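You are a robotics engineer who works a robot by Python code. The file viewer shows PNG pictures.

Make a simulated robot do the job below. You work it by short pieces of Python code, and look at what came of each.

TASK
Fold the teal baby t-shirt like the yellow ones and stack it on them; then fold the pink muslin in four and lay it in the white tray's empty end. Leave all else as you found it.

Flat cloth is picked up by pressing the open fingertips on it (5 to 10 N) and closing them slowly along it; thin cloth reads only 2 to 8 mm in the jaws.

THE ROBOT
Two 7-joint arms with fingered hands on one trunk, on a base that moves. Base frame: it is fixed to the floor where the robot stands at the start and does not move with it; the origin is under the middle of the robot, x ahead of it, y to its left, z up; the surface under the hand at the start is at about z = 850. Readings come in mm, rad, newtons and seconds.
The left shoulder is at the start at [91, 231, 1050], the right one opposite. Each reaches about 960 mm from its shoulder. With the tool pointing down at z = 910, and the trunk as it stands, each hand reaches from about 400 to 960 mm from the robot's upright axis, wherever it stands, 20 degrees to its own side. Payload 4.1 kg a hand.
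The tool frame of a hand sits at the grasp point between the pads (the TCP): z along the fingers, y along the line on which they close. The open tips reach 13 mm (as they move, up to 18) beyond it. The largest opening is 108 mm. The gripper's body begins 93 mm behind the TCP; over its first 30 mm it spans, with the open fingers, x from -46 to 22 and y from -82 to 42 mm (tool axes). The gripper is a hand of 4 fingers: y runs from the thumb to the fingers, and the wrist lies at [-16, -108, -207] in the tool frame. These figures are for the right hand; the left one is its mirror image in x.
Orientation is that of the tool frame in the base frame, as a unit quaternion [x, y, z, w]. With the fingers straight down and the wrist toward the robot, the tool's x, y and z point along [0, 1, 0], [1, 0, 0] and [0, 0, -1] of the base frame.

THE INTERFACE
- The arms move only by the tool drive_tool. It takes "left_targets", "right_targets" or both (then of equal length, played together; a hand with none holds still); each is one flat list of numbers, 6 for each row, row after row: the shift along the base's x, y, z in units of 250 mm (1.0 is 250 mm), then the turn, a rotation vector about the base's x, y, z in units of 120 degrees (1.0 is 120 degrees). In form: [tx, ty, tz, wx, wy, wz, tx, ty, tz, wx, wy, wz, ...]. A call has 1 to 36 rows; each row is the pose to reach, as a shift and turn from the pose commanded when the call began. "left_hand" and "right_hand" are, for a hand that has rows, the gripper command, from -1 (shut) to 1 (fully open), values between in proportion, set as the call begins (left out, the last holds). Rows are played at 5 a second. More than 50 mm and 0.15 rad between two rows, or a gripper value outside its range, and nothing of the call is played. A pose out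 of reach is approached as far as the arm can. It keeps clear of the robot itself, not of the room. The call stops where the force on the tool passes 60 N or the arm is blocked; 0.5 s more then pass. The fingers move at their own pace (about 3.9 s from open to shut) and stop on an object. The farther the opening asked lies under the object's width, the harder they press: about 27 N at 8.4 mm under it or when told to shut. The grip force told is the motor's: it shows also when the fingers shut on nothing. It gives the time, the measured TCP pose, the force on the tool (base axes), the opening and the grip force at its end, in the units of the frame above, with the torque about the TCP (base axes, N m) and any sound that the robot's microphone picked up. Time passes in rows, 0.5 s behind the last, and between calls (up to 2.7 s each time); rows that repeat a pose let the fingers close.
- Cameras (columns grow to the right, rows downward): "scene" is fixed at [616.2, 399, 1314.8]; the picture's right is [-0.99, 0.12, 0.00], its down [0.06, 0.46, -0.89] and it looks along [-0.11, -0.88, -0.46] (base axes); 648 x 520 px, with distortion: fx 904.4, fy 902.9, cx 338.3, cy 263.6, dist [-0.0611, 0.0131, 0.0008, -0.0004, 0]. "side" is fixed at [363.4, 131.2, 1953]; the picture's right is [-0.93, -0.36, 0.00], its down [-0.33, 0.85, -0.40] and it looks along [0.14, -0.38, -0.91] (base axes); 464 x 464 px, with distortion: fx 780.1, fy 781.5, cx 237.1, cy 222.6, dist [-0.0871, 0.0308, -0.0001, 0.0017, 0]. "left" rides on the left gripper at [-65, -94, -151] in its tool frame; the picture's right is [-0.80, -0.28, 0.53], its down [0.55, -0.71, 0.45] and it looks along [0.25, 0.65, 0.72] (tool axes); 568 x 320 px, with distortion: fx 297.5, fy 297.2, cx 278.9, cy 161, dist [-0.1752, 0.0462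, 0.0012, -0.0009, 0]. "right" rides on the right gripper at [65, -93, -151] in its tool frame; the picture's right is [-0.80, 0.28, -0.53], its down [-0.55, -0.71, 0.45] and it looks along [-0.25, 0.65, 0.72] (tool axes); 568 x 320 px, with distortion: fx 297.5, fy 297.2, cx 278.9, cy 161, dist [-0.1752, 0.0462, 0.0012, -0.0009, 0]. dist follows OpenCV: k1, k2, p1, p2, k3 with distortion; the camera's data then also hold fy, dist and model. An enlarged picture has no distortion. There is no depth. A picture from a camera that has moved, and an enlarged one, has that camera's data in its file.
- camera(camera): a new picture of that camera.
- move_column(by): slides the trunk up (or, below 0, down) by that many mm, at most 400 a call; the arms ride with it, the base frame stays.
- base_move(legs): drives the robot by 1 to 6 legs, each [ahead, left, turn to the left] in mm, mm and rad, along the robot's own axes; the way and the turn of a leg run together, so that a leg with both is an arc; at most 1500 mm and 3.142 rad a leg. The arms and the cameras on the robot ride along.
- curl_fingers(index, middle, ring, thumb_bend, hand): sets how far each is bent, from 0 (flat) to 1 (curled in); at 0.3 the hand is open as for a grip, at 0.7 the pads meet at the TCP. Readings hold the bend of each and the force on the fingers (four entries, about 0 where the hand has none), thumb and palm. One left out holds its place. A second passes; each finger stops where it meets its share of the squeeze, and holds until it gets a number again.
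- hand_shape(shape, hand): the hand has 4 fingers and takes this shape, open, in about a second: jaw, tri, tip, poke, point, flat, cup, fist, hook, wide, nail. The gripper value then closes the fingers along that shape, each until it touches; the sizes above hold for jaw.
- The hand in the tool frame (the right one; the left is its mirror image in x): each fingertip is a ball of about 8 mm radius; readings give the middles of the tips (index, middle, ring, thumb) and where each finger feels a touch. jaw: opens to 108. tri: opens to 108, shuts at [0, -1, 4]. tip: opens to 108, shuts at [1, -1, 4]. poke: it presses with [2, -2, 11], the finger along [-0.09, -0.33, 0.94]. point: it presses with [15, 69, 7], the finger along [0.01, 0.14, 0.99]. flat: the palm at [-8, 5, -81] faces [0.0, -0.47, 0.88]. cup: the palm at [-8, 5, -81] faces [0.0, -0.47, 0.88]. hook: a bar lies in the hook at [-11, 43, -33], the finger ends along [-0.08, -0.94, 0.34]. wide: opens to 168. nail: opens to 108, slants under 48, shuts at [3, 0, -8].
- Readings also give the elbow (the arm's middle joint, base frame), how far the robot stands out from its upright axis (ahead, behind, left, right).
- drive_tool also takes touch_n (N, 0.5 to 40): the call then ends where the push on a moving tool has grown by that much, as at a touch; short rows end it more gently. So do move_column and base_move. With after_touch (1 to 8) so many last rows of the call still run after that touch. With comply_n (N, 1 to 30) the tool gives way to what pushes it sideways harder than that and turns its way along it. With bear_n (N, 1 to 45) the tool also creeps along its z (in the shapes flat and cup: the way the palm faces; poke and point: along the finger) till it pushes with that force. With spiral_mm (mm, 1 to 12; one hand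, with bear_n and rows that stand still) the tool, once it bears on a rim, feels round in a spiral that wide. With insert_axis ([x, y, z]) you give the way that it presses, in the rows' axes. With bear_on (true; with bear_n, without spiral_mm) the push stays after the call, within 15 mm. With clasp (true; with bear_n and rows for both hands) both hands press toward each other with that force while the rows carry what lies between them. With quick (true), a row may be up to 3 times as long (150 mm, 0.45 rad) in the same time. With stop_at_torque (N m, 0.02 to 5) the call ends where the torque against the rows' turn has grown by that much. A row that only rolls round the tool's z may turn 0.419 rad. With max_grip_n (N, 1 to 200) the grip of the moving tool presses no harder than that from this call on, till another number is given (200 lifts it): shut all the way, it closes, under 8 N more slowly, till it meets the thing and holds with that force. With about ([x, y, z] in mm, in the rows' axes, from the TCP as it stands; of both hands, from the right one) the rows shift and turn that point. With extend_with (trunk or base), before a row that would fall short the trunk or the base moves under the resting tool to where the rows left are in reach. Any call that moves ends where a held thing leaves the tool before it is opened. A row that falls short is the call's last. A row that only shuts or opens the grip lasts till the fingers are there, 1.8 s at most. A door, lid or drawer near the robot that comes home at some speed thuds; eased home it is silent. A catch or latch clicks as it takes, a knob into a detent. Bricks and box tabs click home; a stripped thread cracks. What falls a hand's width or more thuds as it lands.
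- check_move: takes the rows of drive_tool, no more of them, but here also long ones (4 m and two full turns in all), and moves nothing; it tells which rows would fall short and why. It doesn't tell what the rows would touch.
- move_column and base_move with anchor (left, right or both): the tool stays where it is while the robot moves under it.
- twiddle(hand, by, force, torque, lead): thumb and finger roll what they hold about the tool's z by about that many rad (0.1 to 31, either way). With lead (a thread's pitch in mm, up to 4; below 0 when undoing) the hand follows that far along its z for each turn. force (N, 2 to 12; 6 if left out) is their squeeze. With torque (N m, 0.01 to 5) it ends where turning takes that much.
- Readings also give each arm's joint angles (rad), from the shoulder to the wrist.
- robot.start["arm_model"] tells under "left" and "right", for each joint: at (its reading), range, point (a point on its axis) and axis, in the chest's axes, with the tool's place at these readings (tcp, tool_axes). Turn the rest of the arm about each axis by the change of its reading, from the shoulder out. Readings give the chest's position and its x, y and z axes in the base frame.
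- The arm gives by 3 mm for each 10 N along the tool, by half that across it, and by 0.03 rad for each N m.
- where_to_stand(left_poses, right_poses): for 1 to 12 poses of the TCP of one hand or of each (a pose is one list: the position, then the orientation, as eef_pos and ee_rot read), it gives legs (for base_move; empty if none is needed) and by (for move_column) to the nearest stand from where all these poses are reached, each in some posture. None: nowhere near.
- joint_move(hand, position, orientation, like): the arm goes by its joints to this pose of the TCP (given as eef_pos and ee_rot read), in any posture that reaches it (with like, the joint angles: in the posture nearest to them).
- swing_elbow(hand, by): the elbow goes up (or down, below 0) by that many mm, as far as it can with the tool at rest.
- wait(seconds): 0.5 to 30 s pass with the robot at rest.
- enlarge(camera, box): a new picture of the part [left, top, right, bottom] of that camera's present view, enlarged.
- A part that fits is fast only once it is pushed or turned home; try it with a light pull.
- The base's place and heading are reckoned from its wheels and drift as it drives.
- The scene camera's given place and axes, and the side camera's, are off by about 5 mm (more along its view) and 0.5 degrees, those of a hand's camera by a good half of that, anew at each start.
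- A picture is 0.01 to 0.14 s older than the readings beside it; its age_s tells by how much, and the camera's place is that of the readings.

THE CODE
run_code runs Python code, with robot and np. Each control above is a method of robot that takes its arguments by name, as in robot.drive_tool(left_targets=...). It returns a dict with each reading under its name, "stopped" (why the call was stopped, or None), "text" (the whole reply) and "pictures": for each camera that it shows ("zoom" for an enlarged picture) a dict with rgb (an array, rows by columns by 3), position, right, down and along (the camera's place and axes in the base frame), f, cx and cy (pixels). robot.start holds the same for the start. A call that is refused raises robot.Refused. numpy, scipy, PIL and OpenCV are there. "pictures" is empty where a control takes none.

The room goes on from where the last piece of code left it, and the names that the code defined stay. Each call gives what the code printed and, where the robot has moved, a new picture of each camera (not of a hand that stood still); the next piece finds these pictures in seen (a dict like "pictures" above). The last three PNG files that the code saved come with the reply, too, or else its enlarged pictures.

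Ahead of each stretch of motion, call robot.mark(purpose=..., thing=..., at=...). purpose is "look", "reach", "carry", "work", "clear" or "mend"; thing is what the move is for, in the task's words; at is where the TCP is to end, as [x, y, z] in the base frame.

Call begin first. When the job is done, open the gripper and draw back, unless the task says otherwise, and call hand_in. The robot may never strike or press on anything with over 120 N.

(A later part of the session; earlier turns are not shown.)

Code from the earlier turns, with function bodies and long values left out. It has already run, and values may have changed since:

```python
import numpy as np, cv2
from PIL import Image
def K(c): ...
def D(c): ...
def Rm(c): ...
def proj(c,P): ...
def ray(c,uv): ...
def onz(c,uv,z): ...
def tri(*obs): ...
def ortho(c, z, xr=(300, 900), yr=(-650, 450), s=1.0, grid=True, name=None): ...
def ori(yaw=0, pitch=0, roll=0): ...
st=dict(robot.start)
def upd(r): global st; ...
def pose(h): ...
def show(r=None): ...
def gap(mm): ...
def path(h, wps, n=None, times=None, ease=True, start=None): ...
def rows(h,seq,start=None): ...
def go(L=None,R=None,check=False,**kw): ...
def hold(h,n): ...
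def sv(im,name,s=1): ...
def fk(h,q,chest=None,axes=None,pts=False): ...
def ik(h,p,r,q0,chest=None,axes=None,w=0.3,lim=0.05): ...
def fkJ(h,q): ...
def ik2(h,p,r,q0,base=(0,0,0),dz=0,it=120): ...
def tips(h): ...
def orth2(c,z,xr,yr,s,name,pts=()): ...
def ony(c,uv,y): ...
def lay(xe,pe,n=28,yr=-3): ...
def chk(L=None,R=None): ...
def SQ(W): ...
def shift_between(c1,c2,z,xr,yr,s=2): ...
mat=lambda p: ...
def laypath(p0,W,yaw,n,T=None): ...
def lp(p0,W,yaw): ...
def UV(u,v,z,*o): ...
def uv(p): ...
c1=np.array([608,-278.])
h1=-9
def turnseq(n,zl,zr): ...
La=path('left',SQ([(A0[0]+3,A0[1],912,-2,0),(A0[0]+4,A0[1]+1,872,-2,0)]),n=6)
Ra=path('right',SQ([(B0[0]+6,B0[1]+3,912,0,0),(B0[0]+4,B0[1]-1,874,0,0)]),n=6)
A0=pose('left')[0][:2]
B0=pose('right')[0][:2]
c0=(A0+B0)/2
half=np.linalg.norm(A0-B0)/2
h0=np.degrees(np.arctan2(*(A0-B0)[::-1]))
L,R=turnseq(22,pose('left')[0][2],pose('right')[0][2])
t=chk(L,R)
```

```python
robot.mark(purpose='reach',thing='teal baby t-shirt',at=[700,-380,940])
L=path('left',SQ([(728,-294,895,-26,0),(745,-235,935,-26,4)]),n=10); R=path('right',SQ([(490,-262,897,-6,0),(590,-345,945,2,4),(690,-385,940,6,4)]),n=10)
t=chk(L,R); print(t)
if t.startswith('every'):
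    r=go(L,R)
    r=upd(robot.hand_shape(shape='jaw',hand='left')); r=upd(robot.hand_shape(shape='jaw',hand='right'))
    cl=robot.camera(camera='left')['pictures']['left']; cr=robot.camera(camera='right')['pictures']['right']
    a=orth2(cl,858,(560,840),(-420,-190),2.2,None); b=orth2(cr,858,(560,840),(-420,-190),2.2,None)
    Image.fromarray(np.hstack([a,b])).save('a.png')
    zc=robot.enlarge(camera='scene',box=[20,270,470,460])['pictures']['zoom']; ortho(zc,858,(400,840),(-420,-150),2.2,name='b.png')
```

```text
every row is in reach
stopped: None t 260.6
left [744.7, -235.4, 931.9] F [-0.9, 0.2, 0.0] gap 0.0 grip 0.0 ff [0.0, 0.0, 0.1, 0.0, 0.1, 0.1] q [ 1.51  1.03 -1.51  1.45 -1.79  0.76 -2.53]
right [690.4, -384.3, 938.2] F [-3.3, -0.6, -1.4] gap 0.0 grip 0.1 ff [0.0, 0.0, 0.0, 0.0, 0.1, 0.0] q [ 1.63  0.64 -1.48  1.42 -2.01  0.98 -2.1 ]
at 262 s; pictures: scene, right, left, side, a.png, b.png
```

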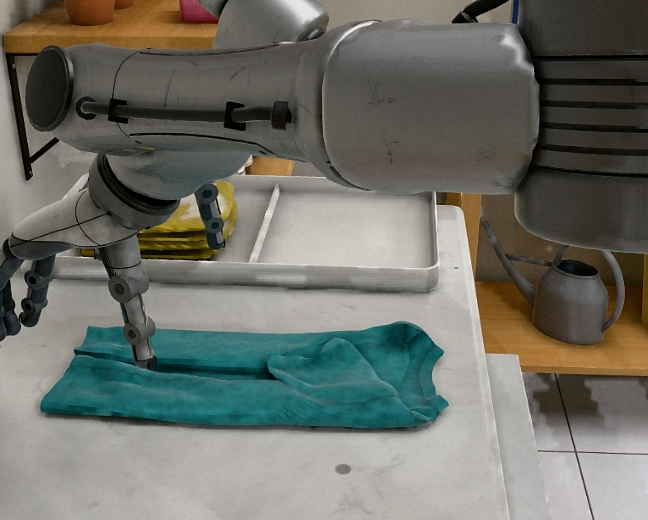

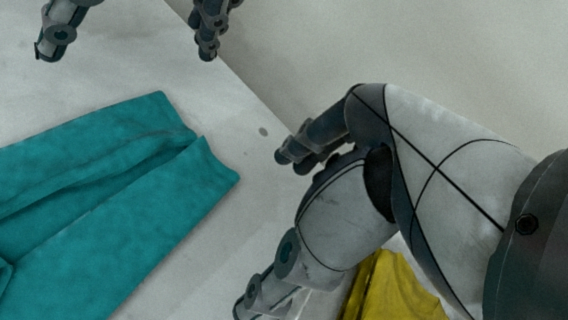

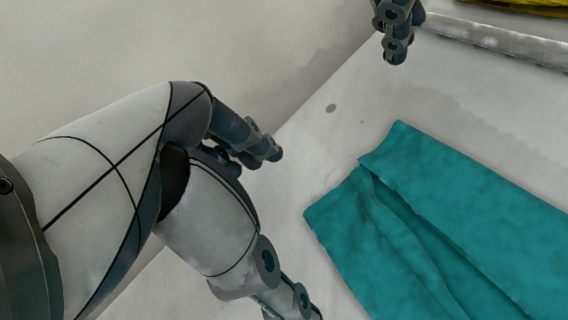

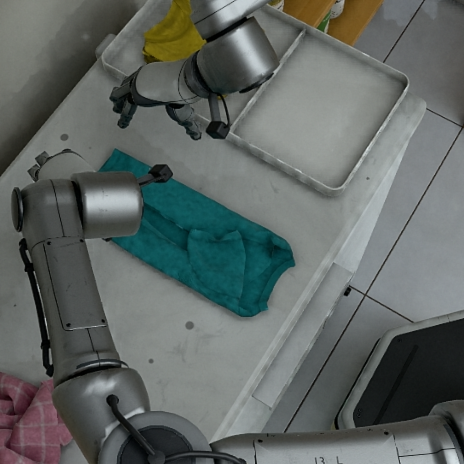

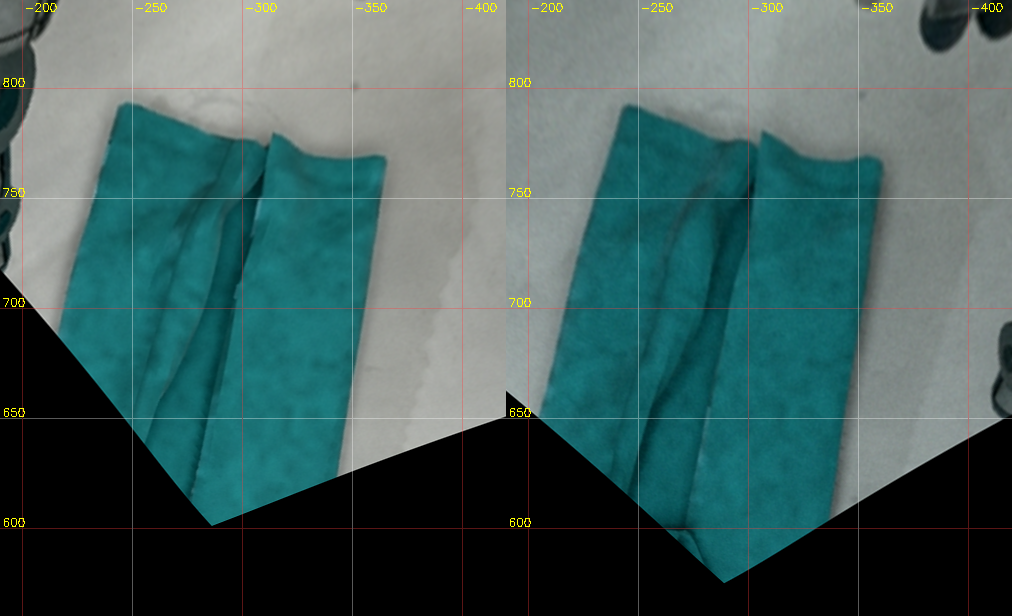

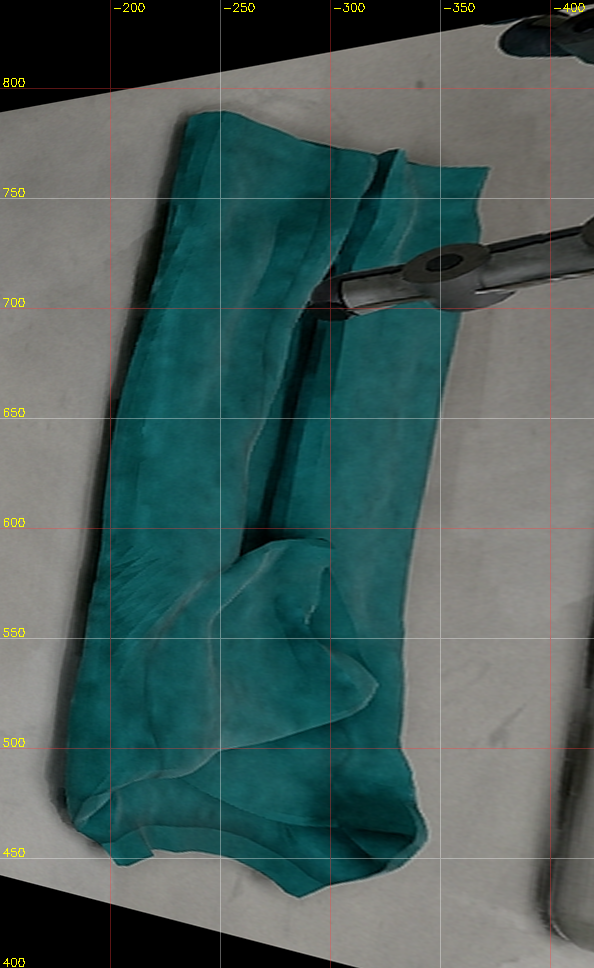

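```python
U=np.array([0.989,-0.148]);V=np.array([0.148,0.989]); H=-8.5
def pair(u,v,z,hw,toeL,toeR,pitch,roll=0,h=None):
    h=H if h is None else h
    # roll>0: wrists lean outward
    return (np.array(UV(u,v+hw,z)),ori(h-toeL,pitch,-roll)),(np.array(UV(u,v-hw,z)),ori(h+toeR,pitch,roll))
print(ori(0,0,10).apply([0,0,-1]))
for hw,tl,tr,ro in[(43,20,20,0),(43,15,15,6),(43,12,12,8),(46,18,18,5),(43,25,15,5),(43,10,10,12)]:
    PP=[pair(810,-184,890,hw,tl,tr,0,ro),pair(810,-184,864,hw,tl,tr,-3,ro),pair(795,-184,864,hw,tl,tr,-5,ro),pair(760,-183,960,hw,tl,tr,5,ro),pair(645,-181,1010,hw,tl,tr,15,ro),pair(550,-179,955,hw,tl,tr,25,ro),pair(505,-178,892,hw,tl,tr,32,ro)]
    print(hw,tl,tr,ro,chk([p[0] for p in PP],[p[1] for p in PP]))
```

```text
[ 0.         -0.17364818  0.98480775]
43 20 20 0 every row is in reach
43 15 15 6 every row is in reach
43 12 12 8 every row is in reach
46 18 18 5 every row is in reach
43 25 15 5 left hand would fall short: row 1, 2, 3 (row 1: joint 7 at its end (1 is at the shoulder); short by 4.0 mm and 0.017 rad; another posture of the arm reaches the last pose; with extend_with the robot looks for a place from which the rows are in reach)
43 10 10 12 every row is in reach
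at 262 s; pictures: scene, side
```

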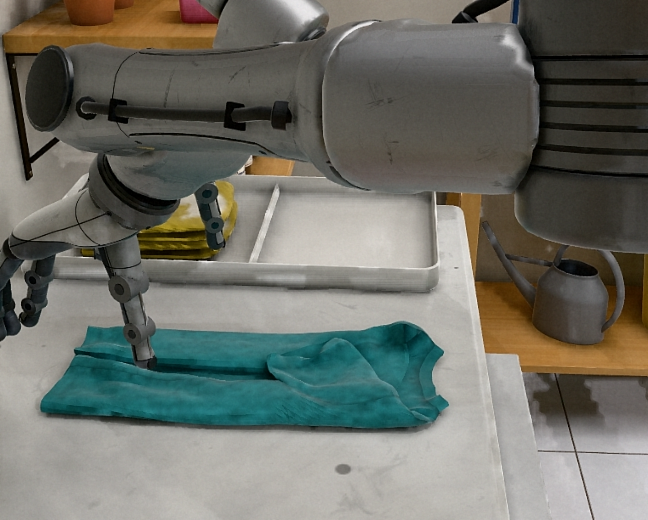

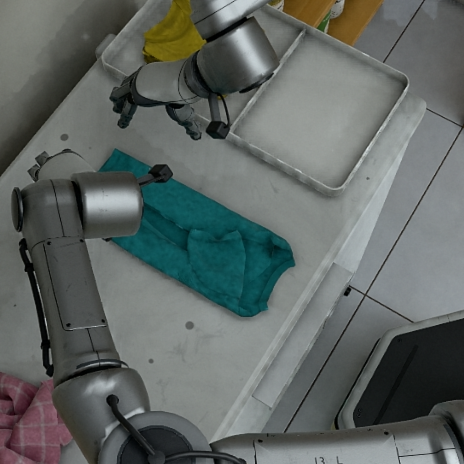

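```python
l,r_=pair(806,-184,895,45,18,18,0,7)
L=path('left',[((768,-240,922),ori(-26,2,-5)),l],n=15,times=[10,15]); R=path('right',[((742,-372,922),ori(8,2,5)),r_],n=15,times=[10,15])
t=chk(L,R); print(t)
if t.startswith('every'):
    robot.mark(purpose='reach',thing='teal baby t-shirt',at=list(r_[0]))
    r=go(L,R,left_hand=gap(36),right_hand=gap(36))
    P=np.r_[tips('left'),tips('right')]; print(np.round(P))
    cl=robot.camera(camera='left')['pictures']['left']; cr=robot.camera(camera='right')['pictures']['right']
    a=orth2(cl,858,(680,840),(-400,-210),2.6,None,P); b=orth2(cr,858,(680,840),(-400,-210),2.6,None,P)
    Image.fromarray(np.hstack([a,b])).save('a.png')
    robot.enlarge(camera='side',box=[0,60,220,280])
```

```text
every row is in reach
stopped: None t 265.9
left [776.3, -256.4, 894.9] F [-0.9, 1.6, 0.7] gap 35.7 grip 0.0 ff [0.1, 0.0, 0.0, 0.1, 0.0, 0.0] q [ 1.4   0.9  -1.44  1.18 -1.54  0.73 -2.82]
right [763.3, -345.9, 895.0] F [-0.2, -1.3, -1.3] gap 36.9 grip 0.0 ff [0.1, 0.0, 0.1, 0.0, 0.0, 0.0] q [ 1.52  0.42 -1.39  0.91 -1.76  0.84 -2.54]
[[ 795. -276.  892.]
 [ 804. -260.  890.]
 [ 812. -244.  892.]
 [ 754. -244.  891.]
 [ 788. -332.  893.]
 [ 791. -351.  890.]
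 [ 792. -369.  892.]
 [ 737. -352.  892.]]
at 266 s; pictures: scene, right, left, side, a.png
```

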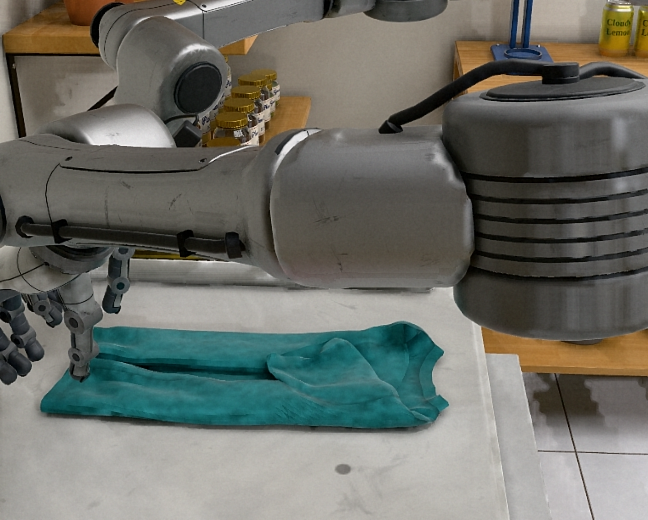

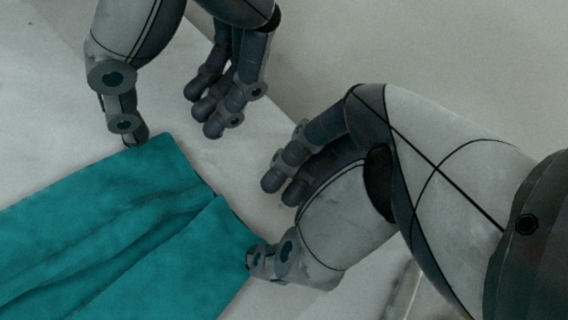

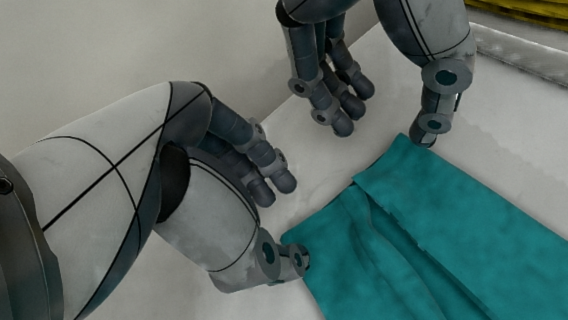

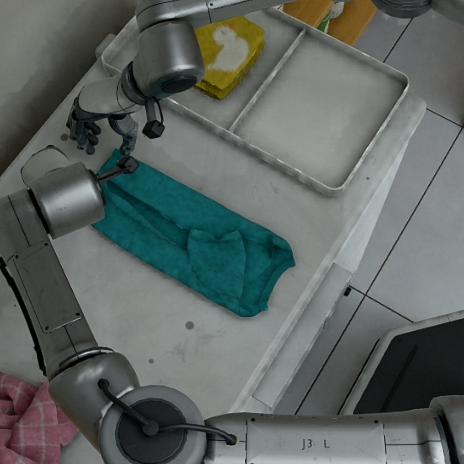

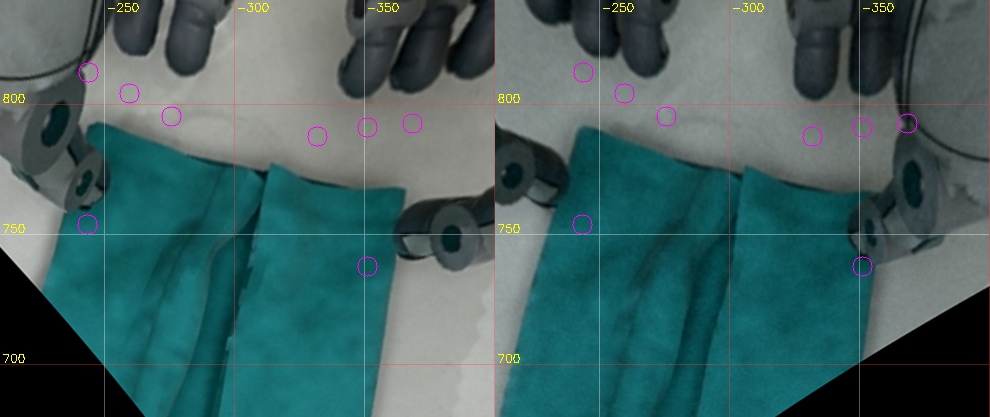

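```python
print(pose('left'),pose('right'))
P={c:robot.camera(camera=c)['pictures'][c] for c in ('scene','side','left','right')}
from PIL import Image
a=Image.new('RGB',(1136,320)); a.paste(Image.fromarray(P['left']['rgb']),(0,0)); a.paste(Image.fromarray(P['right']['rgb']),(568,0)); a.save('hands.png')
Image.fromarray(P['side']['rgb']).resize((928,928)).save('side.png')
Image.fromarray(P['scene']['rgb']).resize((1296,1040)).save('scene.png')
```

```text
(array([ 776.3, -256.4,  894.9]), Rotation.from_matrix(array([[ 0.44059   ,  0.89569786, -0.06004826],
                            [ 0.88921524, -0.44462363, -0.10773152],
                            [-0.12319377, -0.0059304 , -0.99236492]]))) (array([ 763.3, -345.9,  895. ]), Rotation.from_matrix(array([[-0.16107056,  0.98669296, -0.02220973],
                            [ 0.97988443,  0.16256468,  0.11575503],
                            [ 0.11782519, -0.00311824, -0.99302946]])))
at 266 s; pictures: hands.png, side.png, scene.png
```

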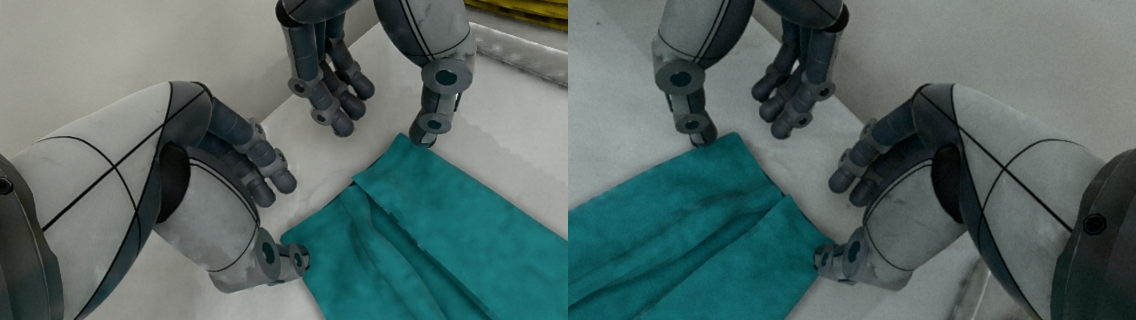

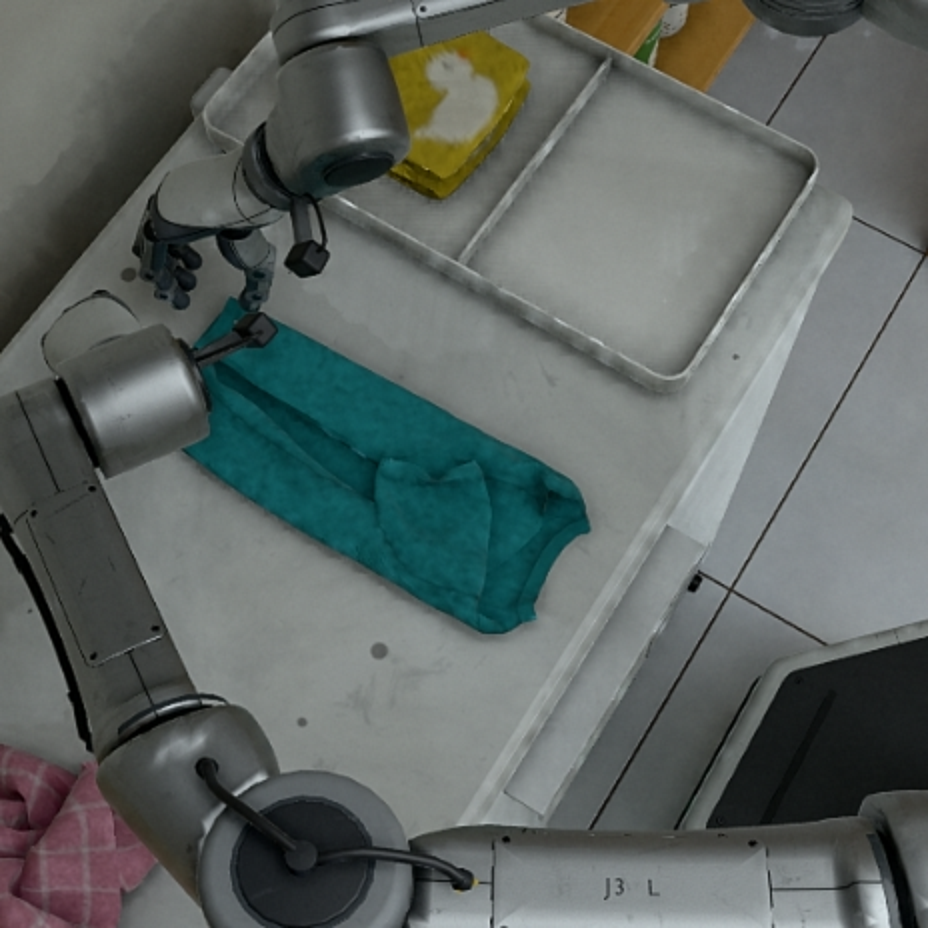

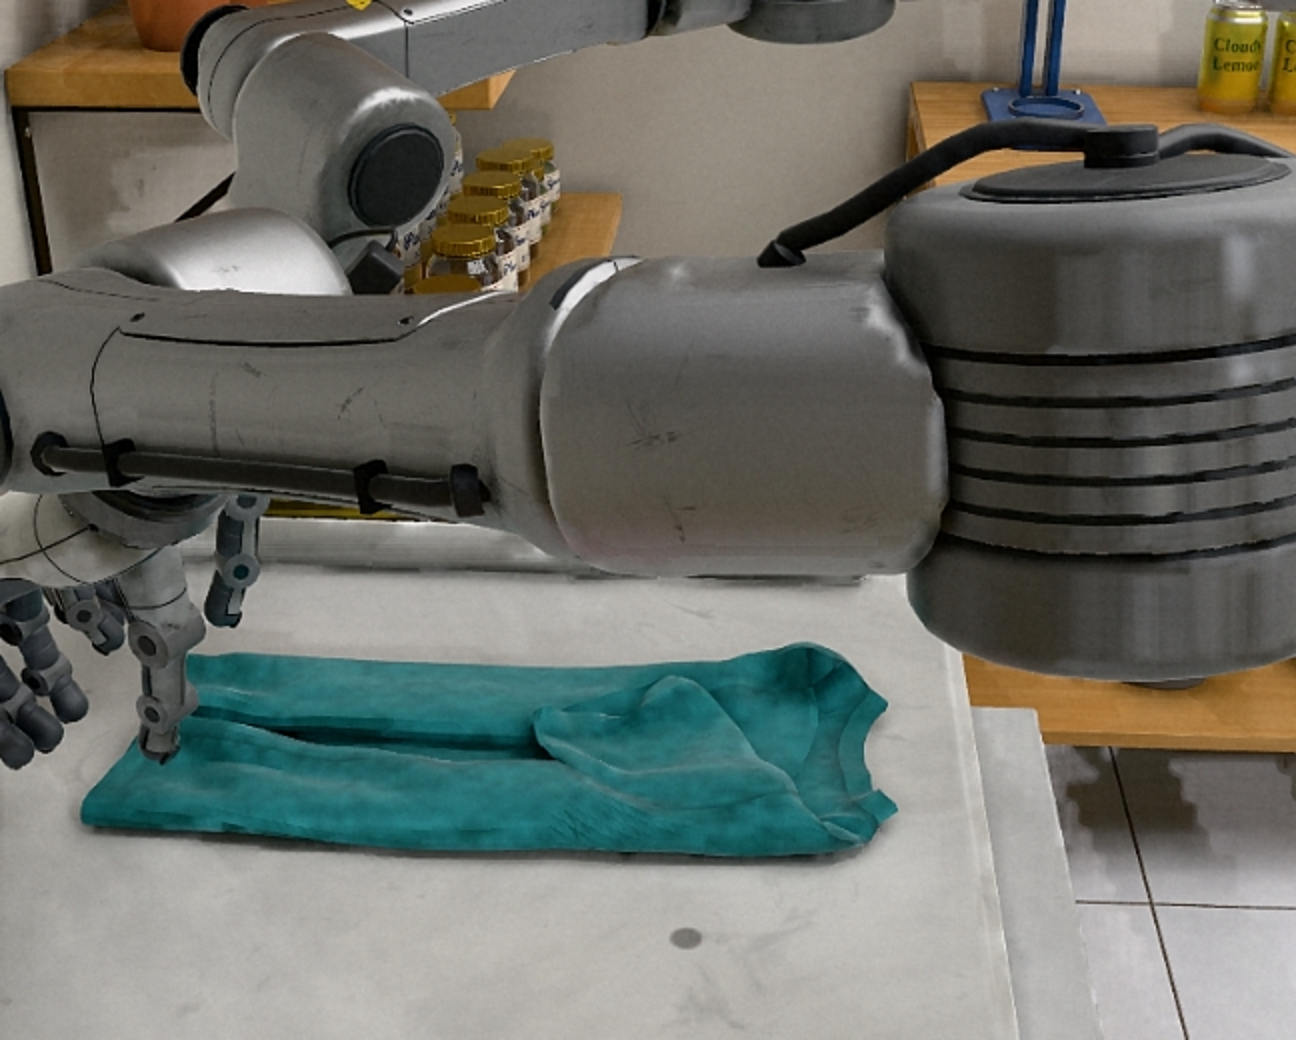

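```python
for h in('left','right'):
    T=tips(h); print(h,[ (tuple(uv(t)),round(t[2])) for t in T])
pts=[t for h in('left','right') for t in tips(h)]
a=orth2(P['left'],856,(680,860),(-400,-190),3,None,pts); b=orth2(P['right'],856,(680,860),(-400,-190),3,None,pts)
Image.fromarray(np.hstack([a,b])).save('o.png')
```

```text
left [((np.float64(827.4), np.float64(-155.3)), 892), ((np.float64(833.6), np.float64(-137.8)), 890), ((np.float64(839.3), np.float64(-121.2)), 892), ((np.float64(781.4), np.float64(-129.4)), 891)]
right [((np.float64(828.0), np.float64(-211.8)), 893), ((np.float64(834.2), np.float64(-230.6)), 890), ((np.float64(838.4), np.float64(-247.4)), 892), ((np.float64(781.4), np.float64(-238.5)), 892)]
at 266 s; pictures: o.png
```

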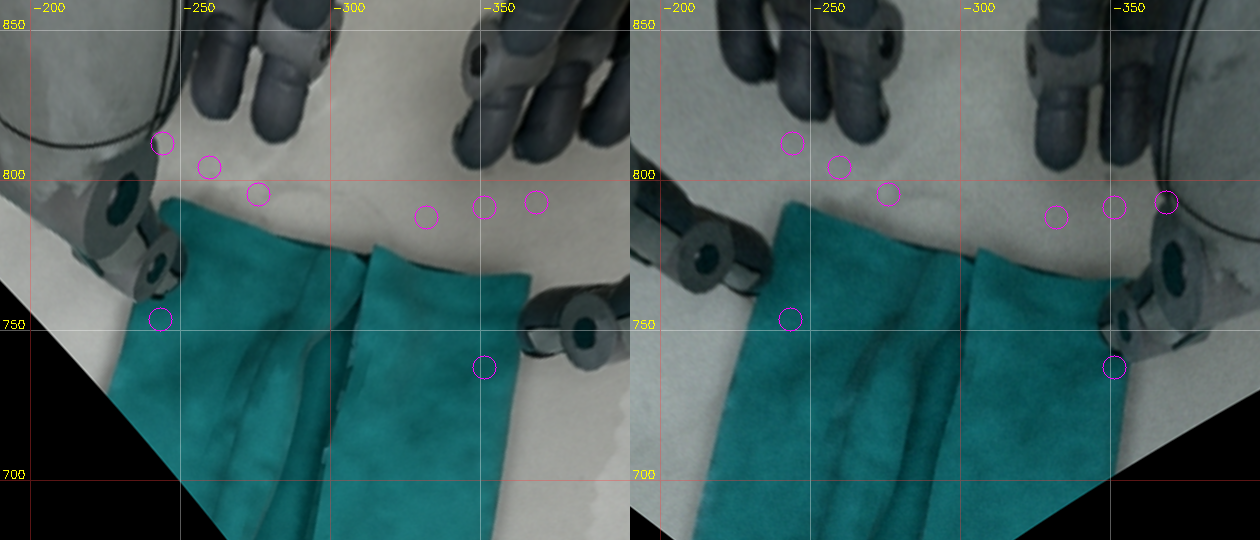

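```python
l,r_=pair(806,-183,870,41.5,18,18,-2,7)
L=path('left',[l],4);R=path('right',[r_],4)
print(chk(L,R))
robot.mark(purpose='reach',thing='teal baby t-shirt (hem corners)',at=[float(x) for x in np.round(l[0])])
if 'every row' in chk(L,R):
    r=go(L,R)
    r=go(hold('left',5),hold('right',5),bear_n=7)
    for h in('left','right'): print(h,[ (tuple(uv(t)),round(t[2])) for t in tips(h)])
```

```text
every row is in reach
stopped: None t 267.2
left [775.8, -259.8, 870.2] F [0.6, 0.6, 0.0] gap 35.7 grip 0.0 ff [0.0, 0.0, 0.0, 0.0, 0.1, 0.1] q [ 1.37  0.87 -1.45  1.14 -1.54  0.72 -2.83]
right [763.8, -341.4, 869.8] F [0.0, -0.9, -0.1] gap 36.9 grip 0.1 ff [0.0, 0.0, 0.0, 0.0, 0.1, 0.0] q [ 1.48  0.37 -1.39  0.84 -1.73  0.84 -2.59]
stopped: None t 268.7
left [775.8, -260.4, 865.0] F [1.9, 0.9, 6.0] gap 34.8 grip 0.1 ff [0.0, 1.6, 0.0, 0.1, 0.1, 0.1] q [ 1.36  0.86 -1.45  1.13 -1.54  0.72 -2.84]
right [763.1, -340.1, 863.5] F [1.9, -1.8, 7.0] gap 37.2 grip 0.1 ff [0.0, 4.6, 0.1, 0.0, 0.0, 0.0] q [ 1.48  0.36 -1.39  0.83 -1.74  0.82 -2.6 ]
left [((np.float64(827.5), np.float64(-159.4)), 862), ((np.float64(833.6), np.float64(-141.9)), 860), ((np.float64(839.3), np.float64(-125.3)), 861), ((np.float64(781.4), np.float64(-133.4)), 862)]
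right [((np.float64(826.9), np.float64(-206.1)), 861), ((np.float64(833.0), np.float64(-224.9)), 858), ((np.float64(837.2), np.float64(-241.7)), 859), ((np.float64(780.2), np.float64(-232.8)), 861)]
at 269 s; pictures: scene, right, left, side
```

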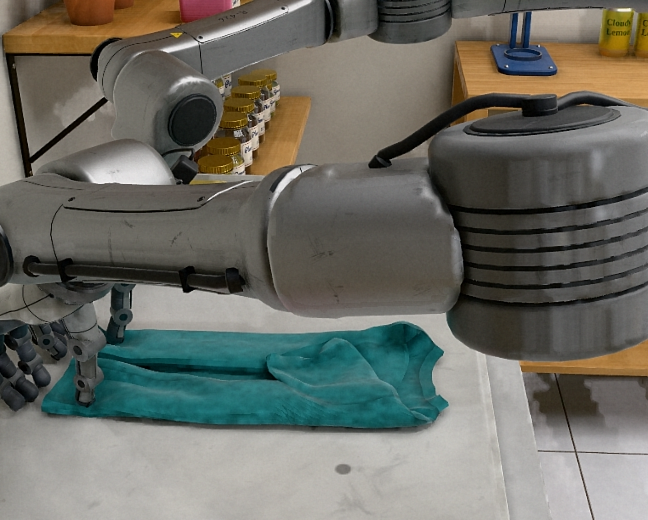

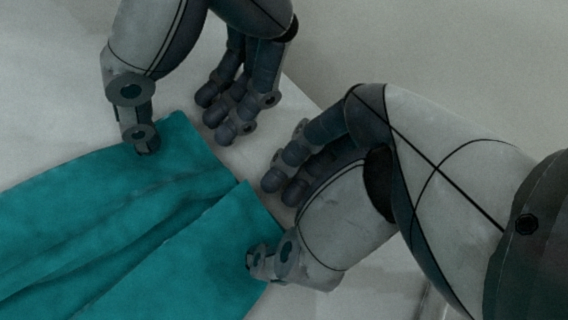

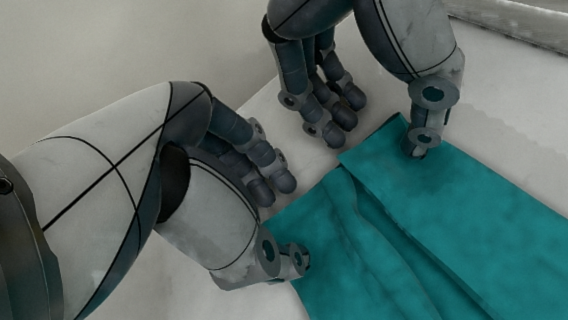

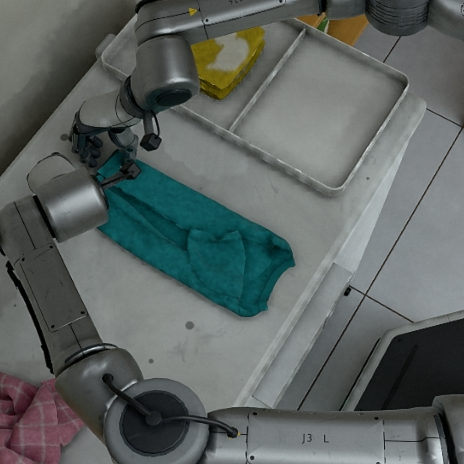

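```python
robot.mark(purpose='work',thing='teal baby t-shirt (pinch hem)',at=[760,-298,865])
def shifted(h,d,n,dp=0):
    p,r=pose(h); 
    return [(p+np.array(d)*min(1,(i+1)/(n*0.75)),r) for i in range(n)]
d=np.r_[-11*U,0]
r=go(shifted('left',d,8),shifted('right',d,8),bear_n=7,left_hand=-1,right_hand=-1)
for h in('left','right'): print(h,[ (tuple(uv(t)),round(t[2])) for t in tips(h)])
def hands(name='hands.png',s=1.5):
    global P
    P={c:robot.camera(camera=c)['pictures'][c] for c in ('scene','side','left','right')}
    sv(np.hstack([P['left']['rgb'],P['right']['rgb']]),name,s)
hands()
```

```text
stopped: None t 270.8
left [764.3, -259.0, 865.3] F [0.2, -0.6, 7.9] gap 0.0 grip 26.9 ff [0.0, 0.8, 0.1, 0.0, 0.0, 0.0] q [ 1.36  0.88 -1.46  1.18 -1.57  0.71 -2.79]
right [752.7, -338.8, 864.5] F [3.3, -1.0, 7.6] gap 0.0 grip 9.3 ff [0.0, 4.7, 0.0, 0.0, 0.0, 0.0] q [ 1.48  0.38 -1.4   0.89 -1.76  0.83 -2.54]
left [((np.float64(794.2), np.float64(-151.6)), 861), ((np.float64(800.8), np.float64(-136.9)), 859), ((np.float64(802.7), np.float64(-117.4)), 862), ((np.float64(782.9), np.float64(-140.2)), 862)]
right [((np.float64(793.5), np.float64(-214.1)), 861), ((np.float64(802.0), np.float64(-231.7)), 859), ((np.float64(802.8), np.float64(-248.8)), 861), ((np.float64(781.6), np.float64(-227.2)), 861)]
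at 271 s; pictures: scene, right, left, side, hands.png
```

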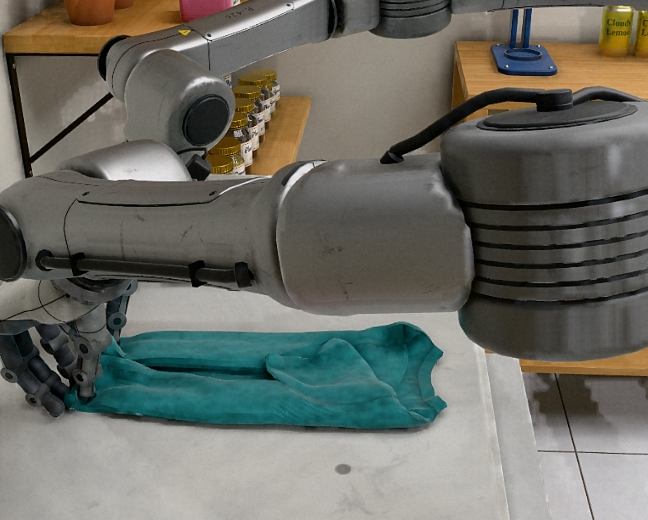

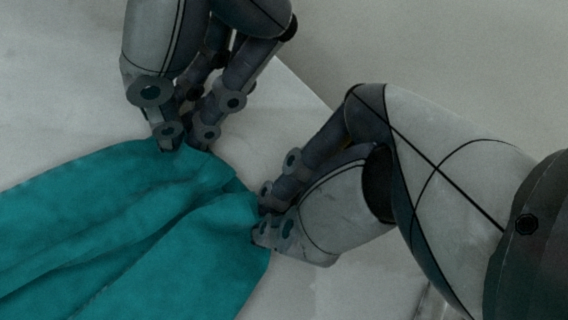

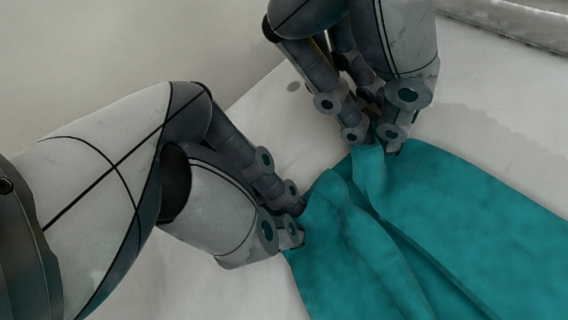

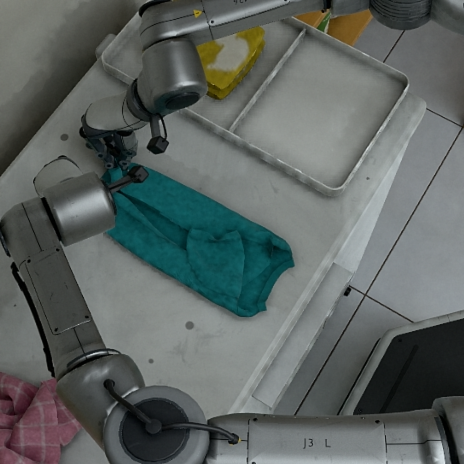

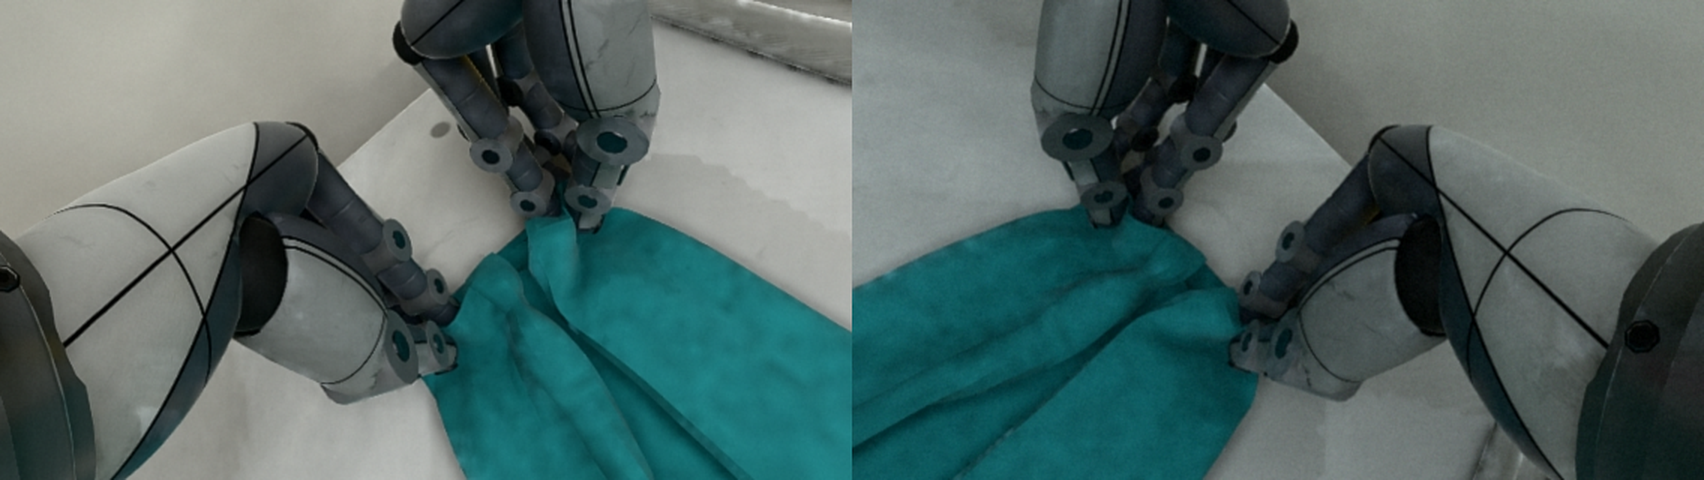

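```python
robot.mark(purpose='work',thing='teal baby t-shirt (fold hem up to the collar)',at=[float(x) for x in np.round(UV(500,-180,890))])
W=[pair(792,-183,885,43,18,18,0,7),pair(760,-182,955,46,18,18,5,7)]
L=path('left',[w[0] for w in W],7);R=path('right',[w[1] for w in W],7)
t=chk(L,R);print(t)
if 'every row' in t: r=go(L,R)
hands()
```

```text
every row is in reach
stopped: None t 274.0
left [731.1, -246.6, 950.8] F [0.0, 0.1, 0.0] gap 0.0 grip 11.9 ff [0.0, 0.0, 0.0, 0.1, 0.0, 0.0] q [ 1.45  1.07 -1.43  1.47 -1.67  0.72 -2.6 ]
right [717.4, -337.3, 949.8] F [-1.5, -0.1, -2.8] gap 0.0 grip 11.9 ff [0.1, 0.1, 0.0, 0.0, 0.0, 0.0] q [ 1.6   0.56 -1.42  1.26 -1.9   0.86 -2.24]
at 274 s; pictures: scene, right, left, side, hands.png
```

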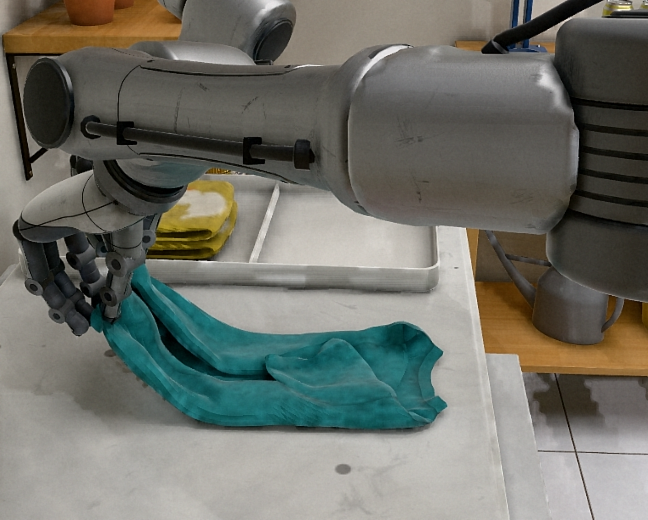

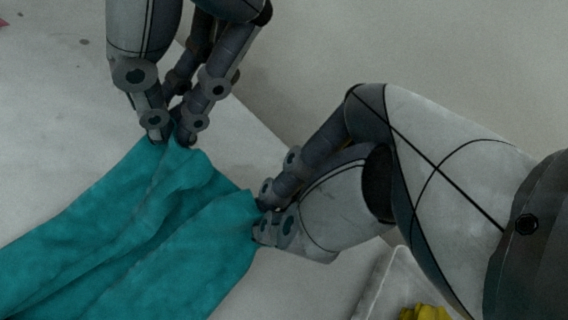

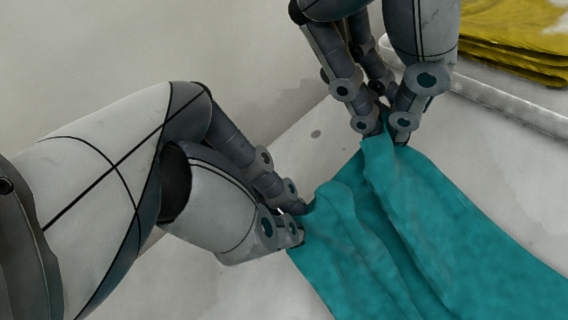

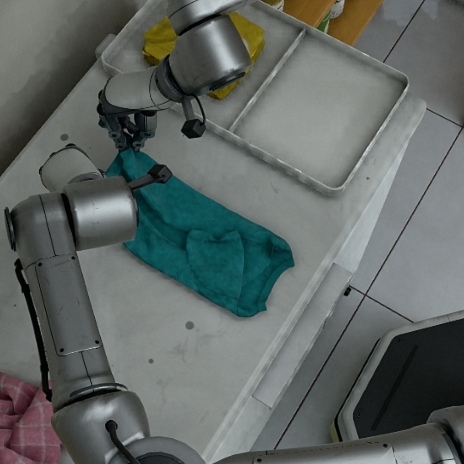

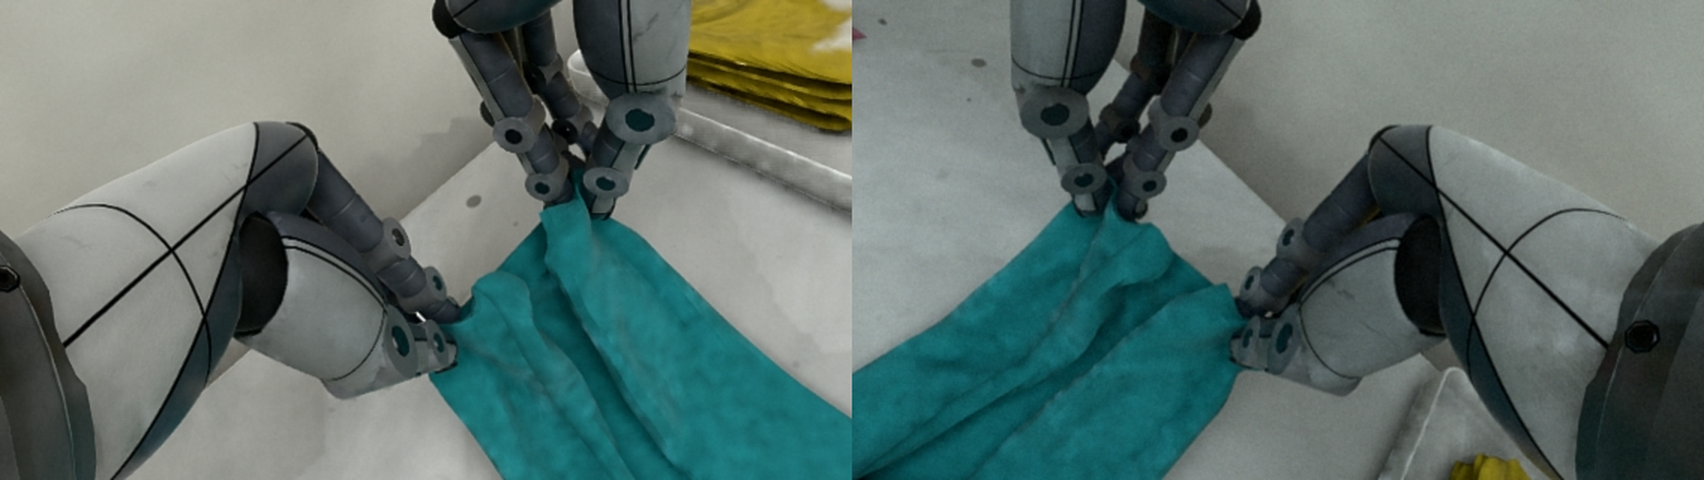

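```python
W=[pair(705,-181,992,47,18,18,10,7),pair(640,-180,1003,47,18,18,16,7),pair(560,-179,962,47,18,18,25,7),pair(518,-178,905,47,18,18,32,7)]
L=path('left',[w[0] for w in W],18);R=path('right',[w[1] for w in W],18)
t=chk(L,R);print(t)
if 'every row' in t: r=go(L,R)
hands()
for h in('left','right'): print(h,[ (tuple(uv(t)),round(t[2])) for t in tips(h)])
sv(P['scene']['rgb'],'scene.png',2)
```

```text
every row is in reach
stopped: None t 279.3
left [493.3, -206.6, 904.9] F [0.1, -0.9, 1.6] gap 0.0 grip 12.4 ff [0.1, 0.0, 0.0, 0.0, 0.0, 0.0] q [ 0.21  1.04 -0.3   2.51 -2.72  0.97 -2.26]
right [479.8, -299.9, 905.1] F [-2.2, -0.8, -1.0] gap 0.0 grip 11.8 ff [0.0, 0.0, 0.1, 0.1, 0.1, 0.0] q [ 1.89  0.37 -1.9   2.32 -2.86  1.57 -0.73]
left [((np.float64(521.5), np.float64(-142.2)), 903), ((np.float64(527.3), np.float64(-125.7)), 901), ((np.float64(528.7), np.float64(-106.3)), 902), ((np.float64(512.0), np.float64(-131.3)), 898)]
right [((np.float64(520.8), np.float64(-214.9)), 904), ((np.float64(526.8), np.float64(-233.3)), 902), ((np.float64(529.2), np.float64(-250.0)), 902), ((np.float64(514.5), np.float64(-225.4)), 899)]
at 281 s; pictures: scene, right, left, side, hands.png, scene.png
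```

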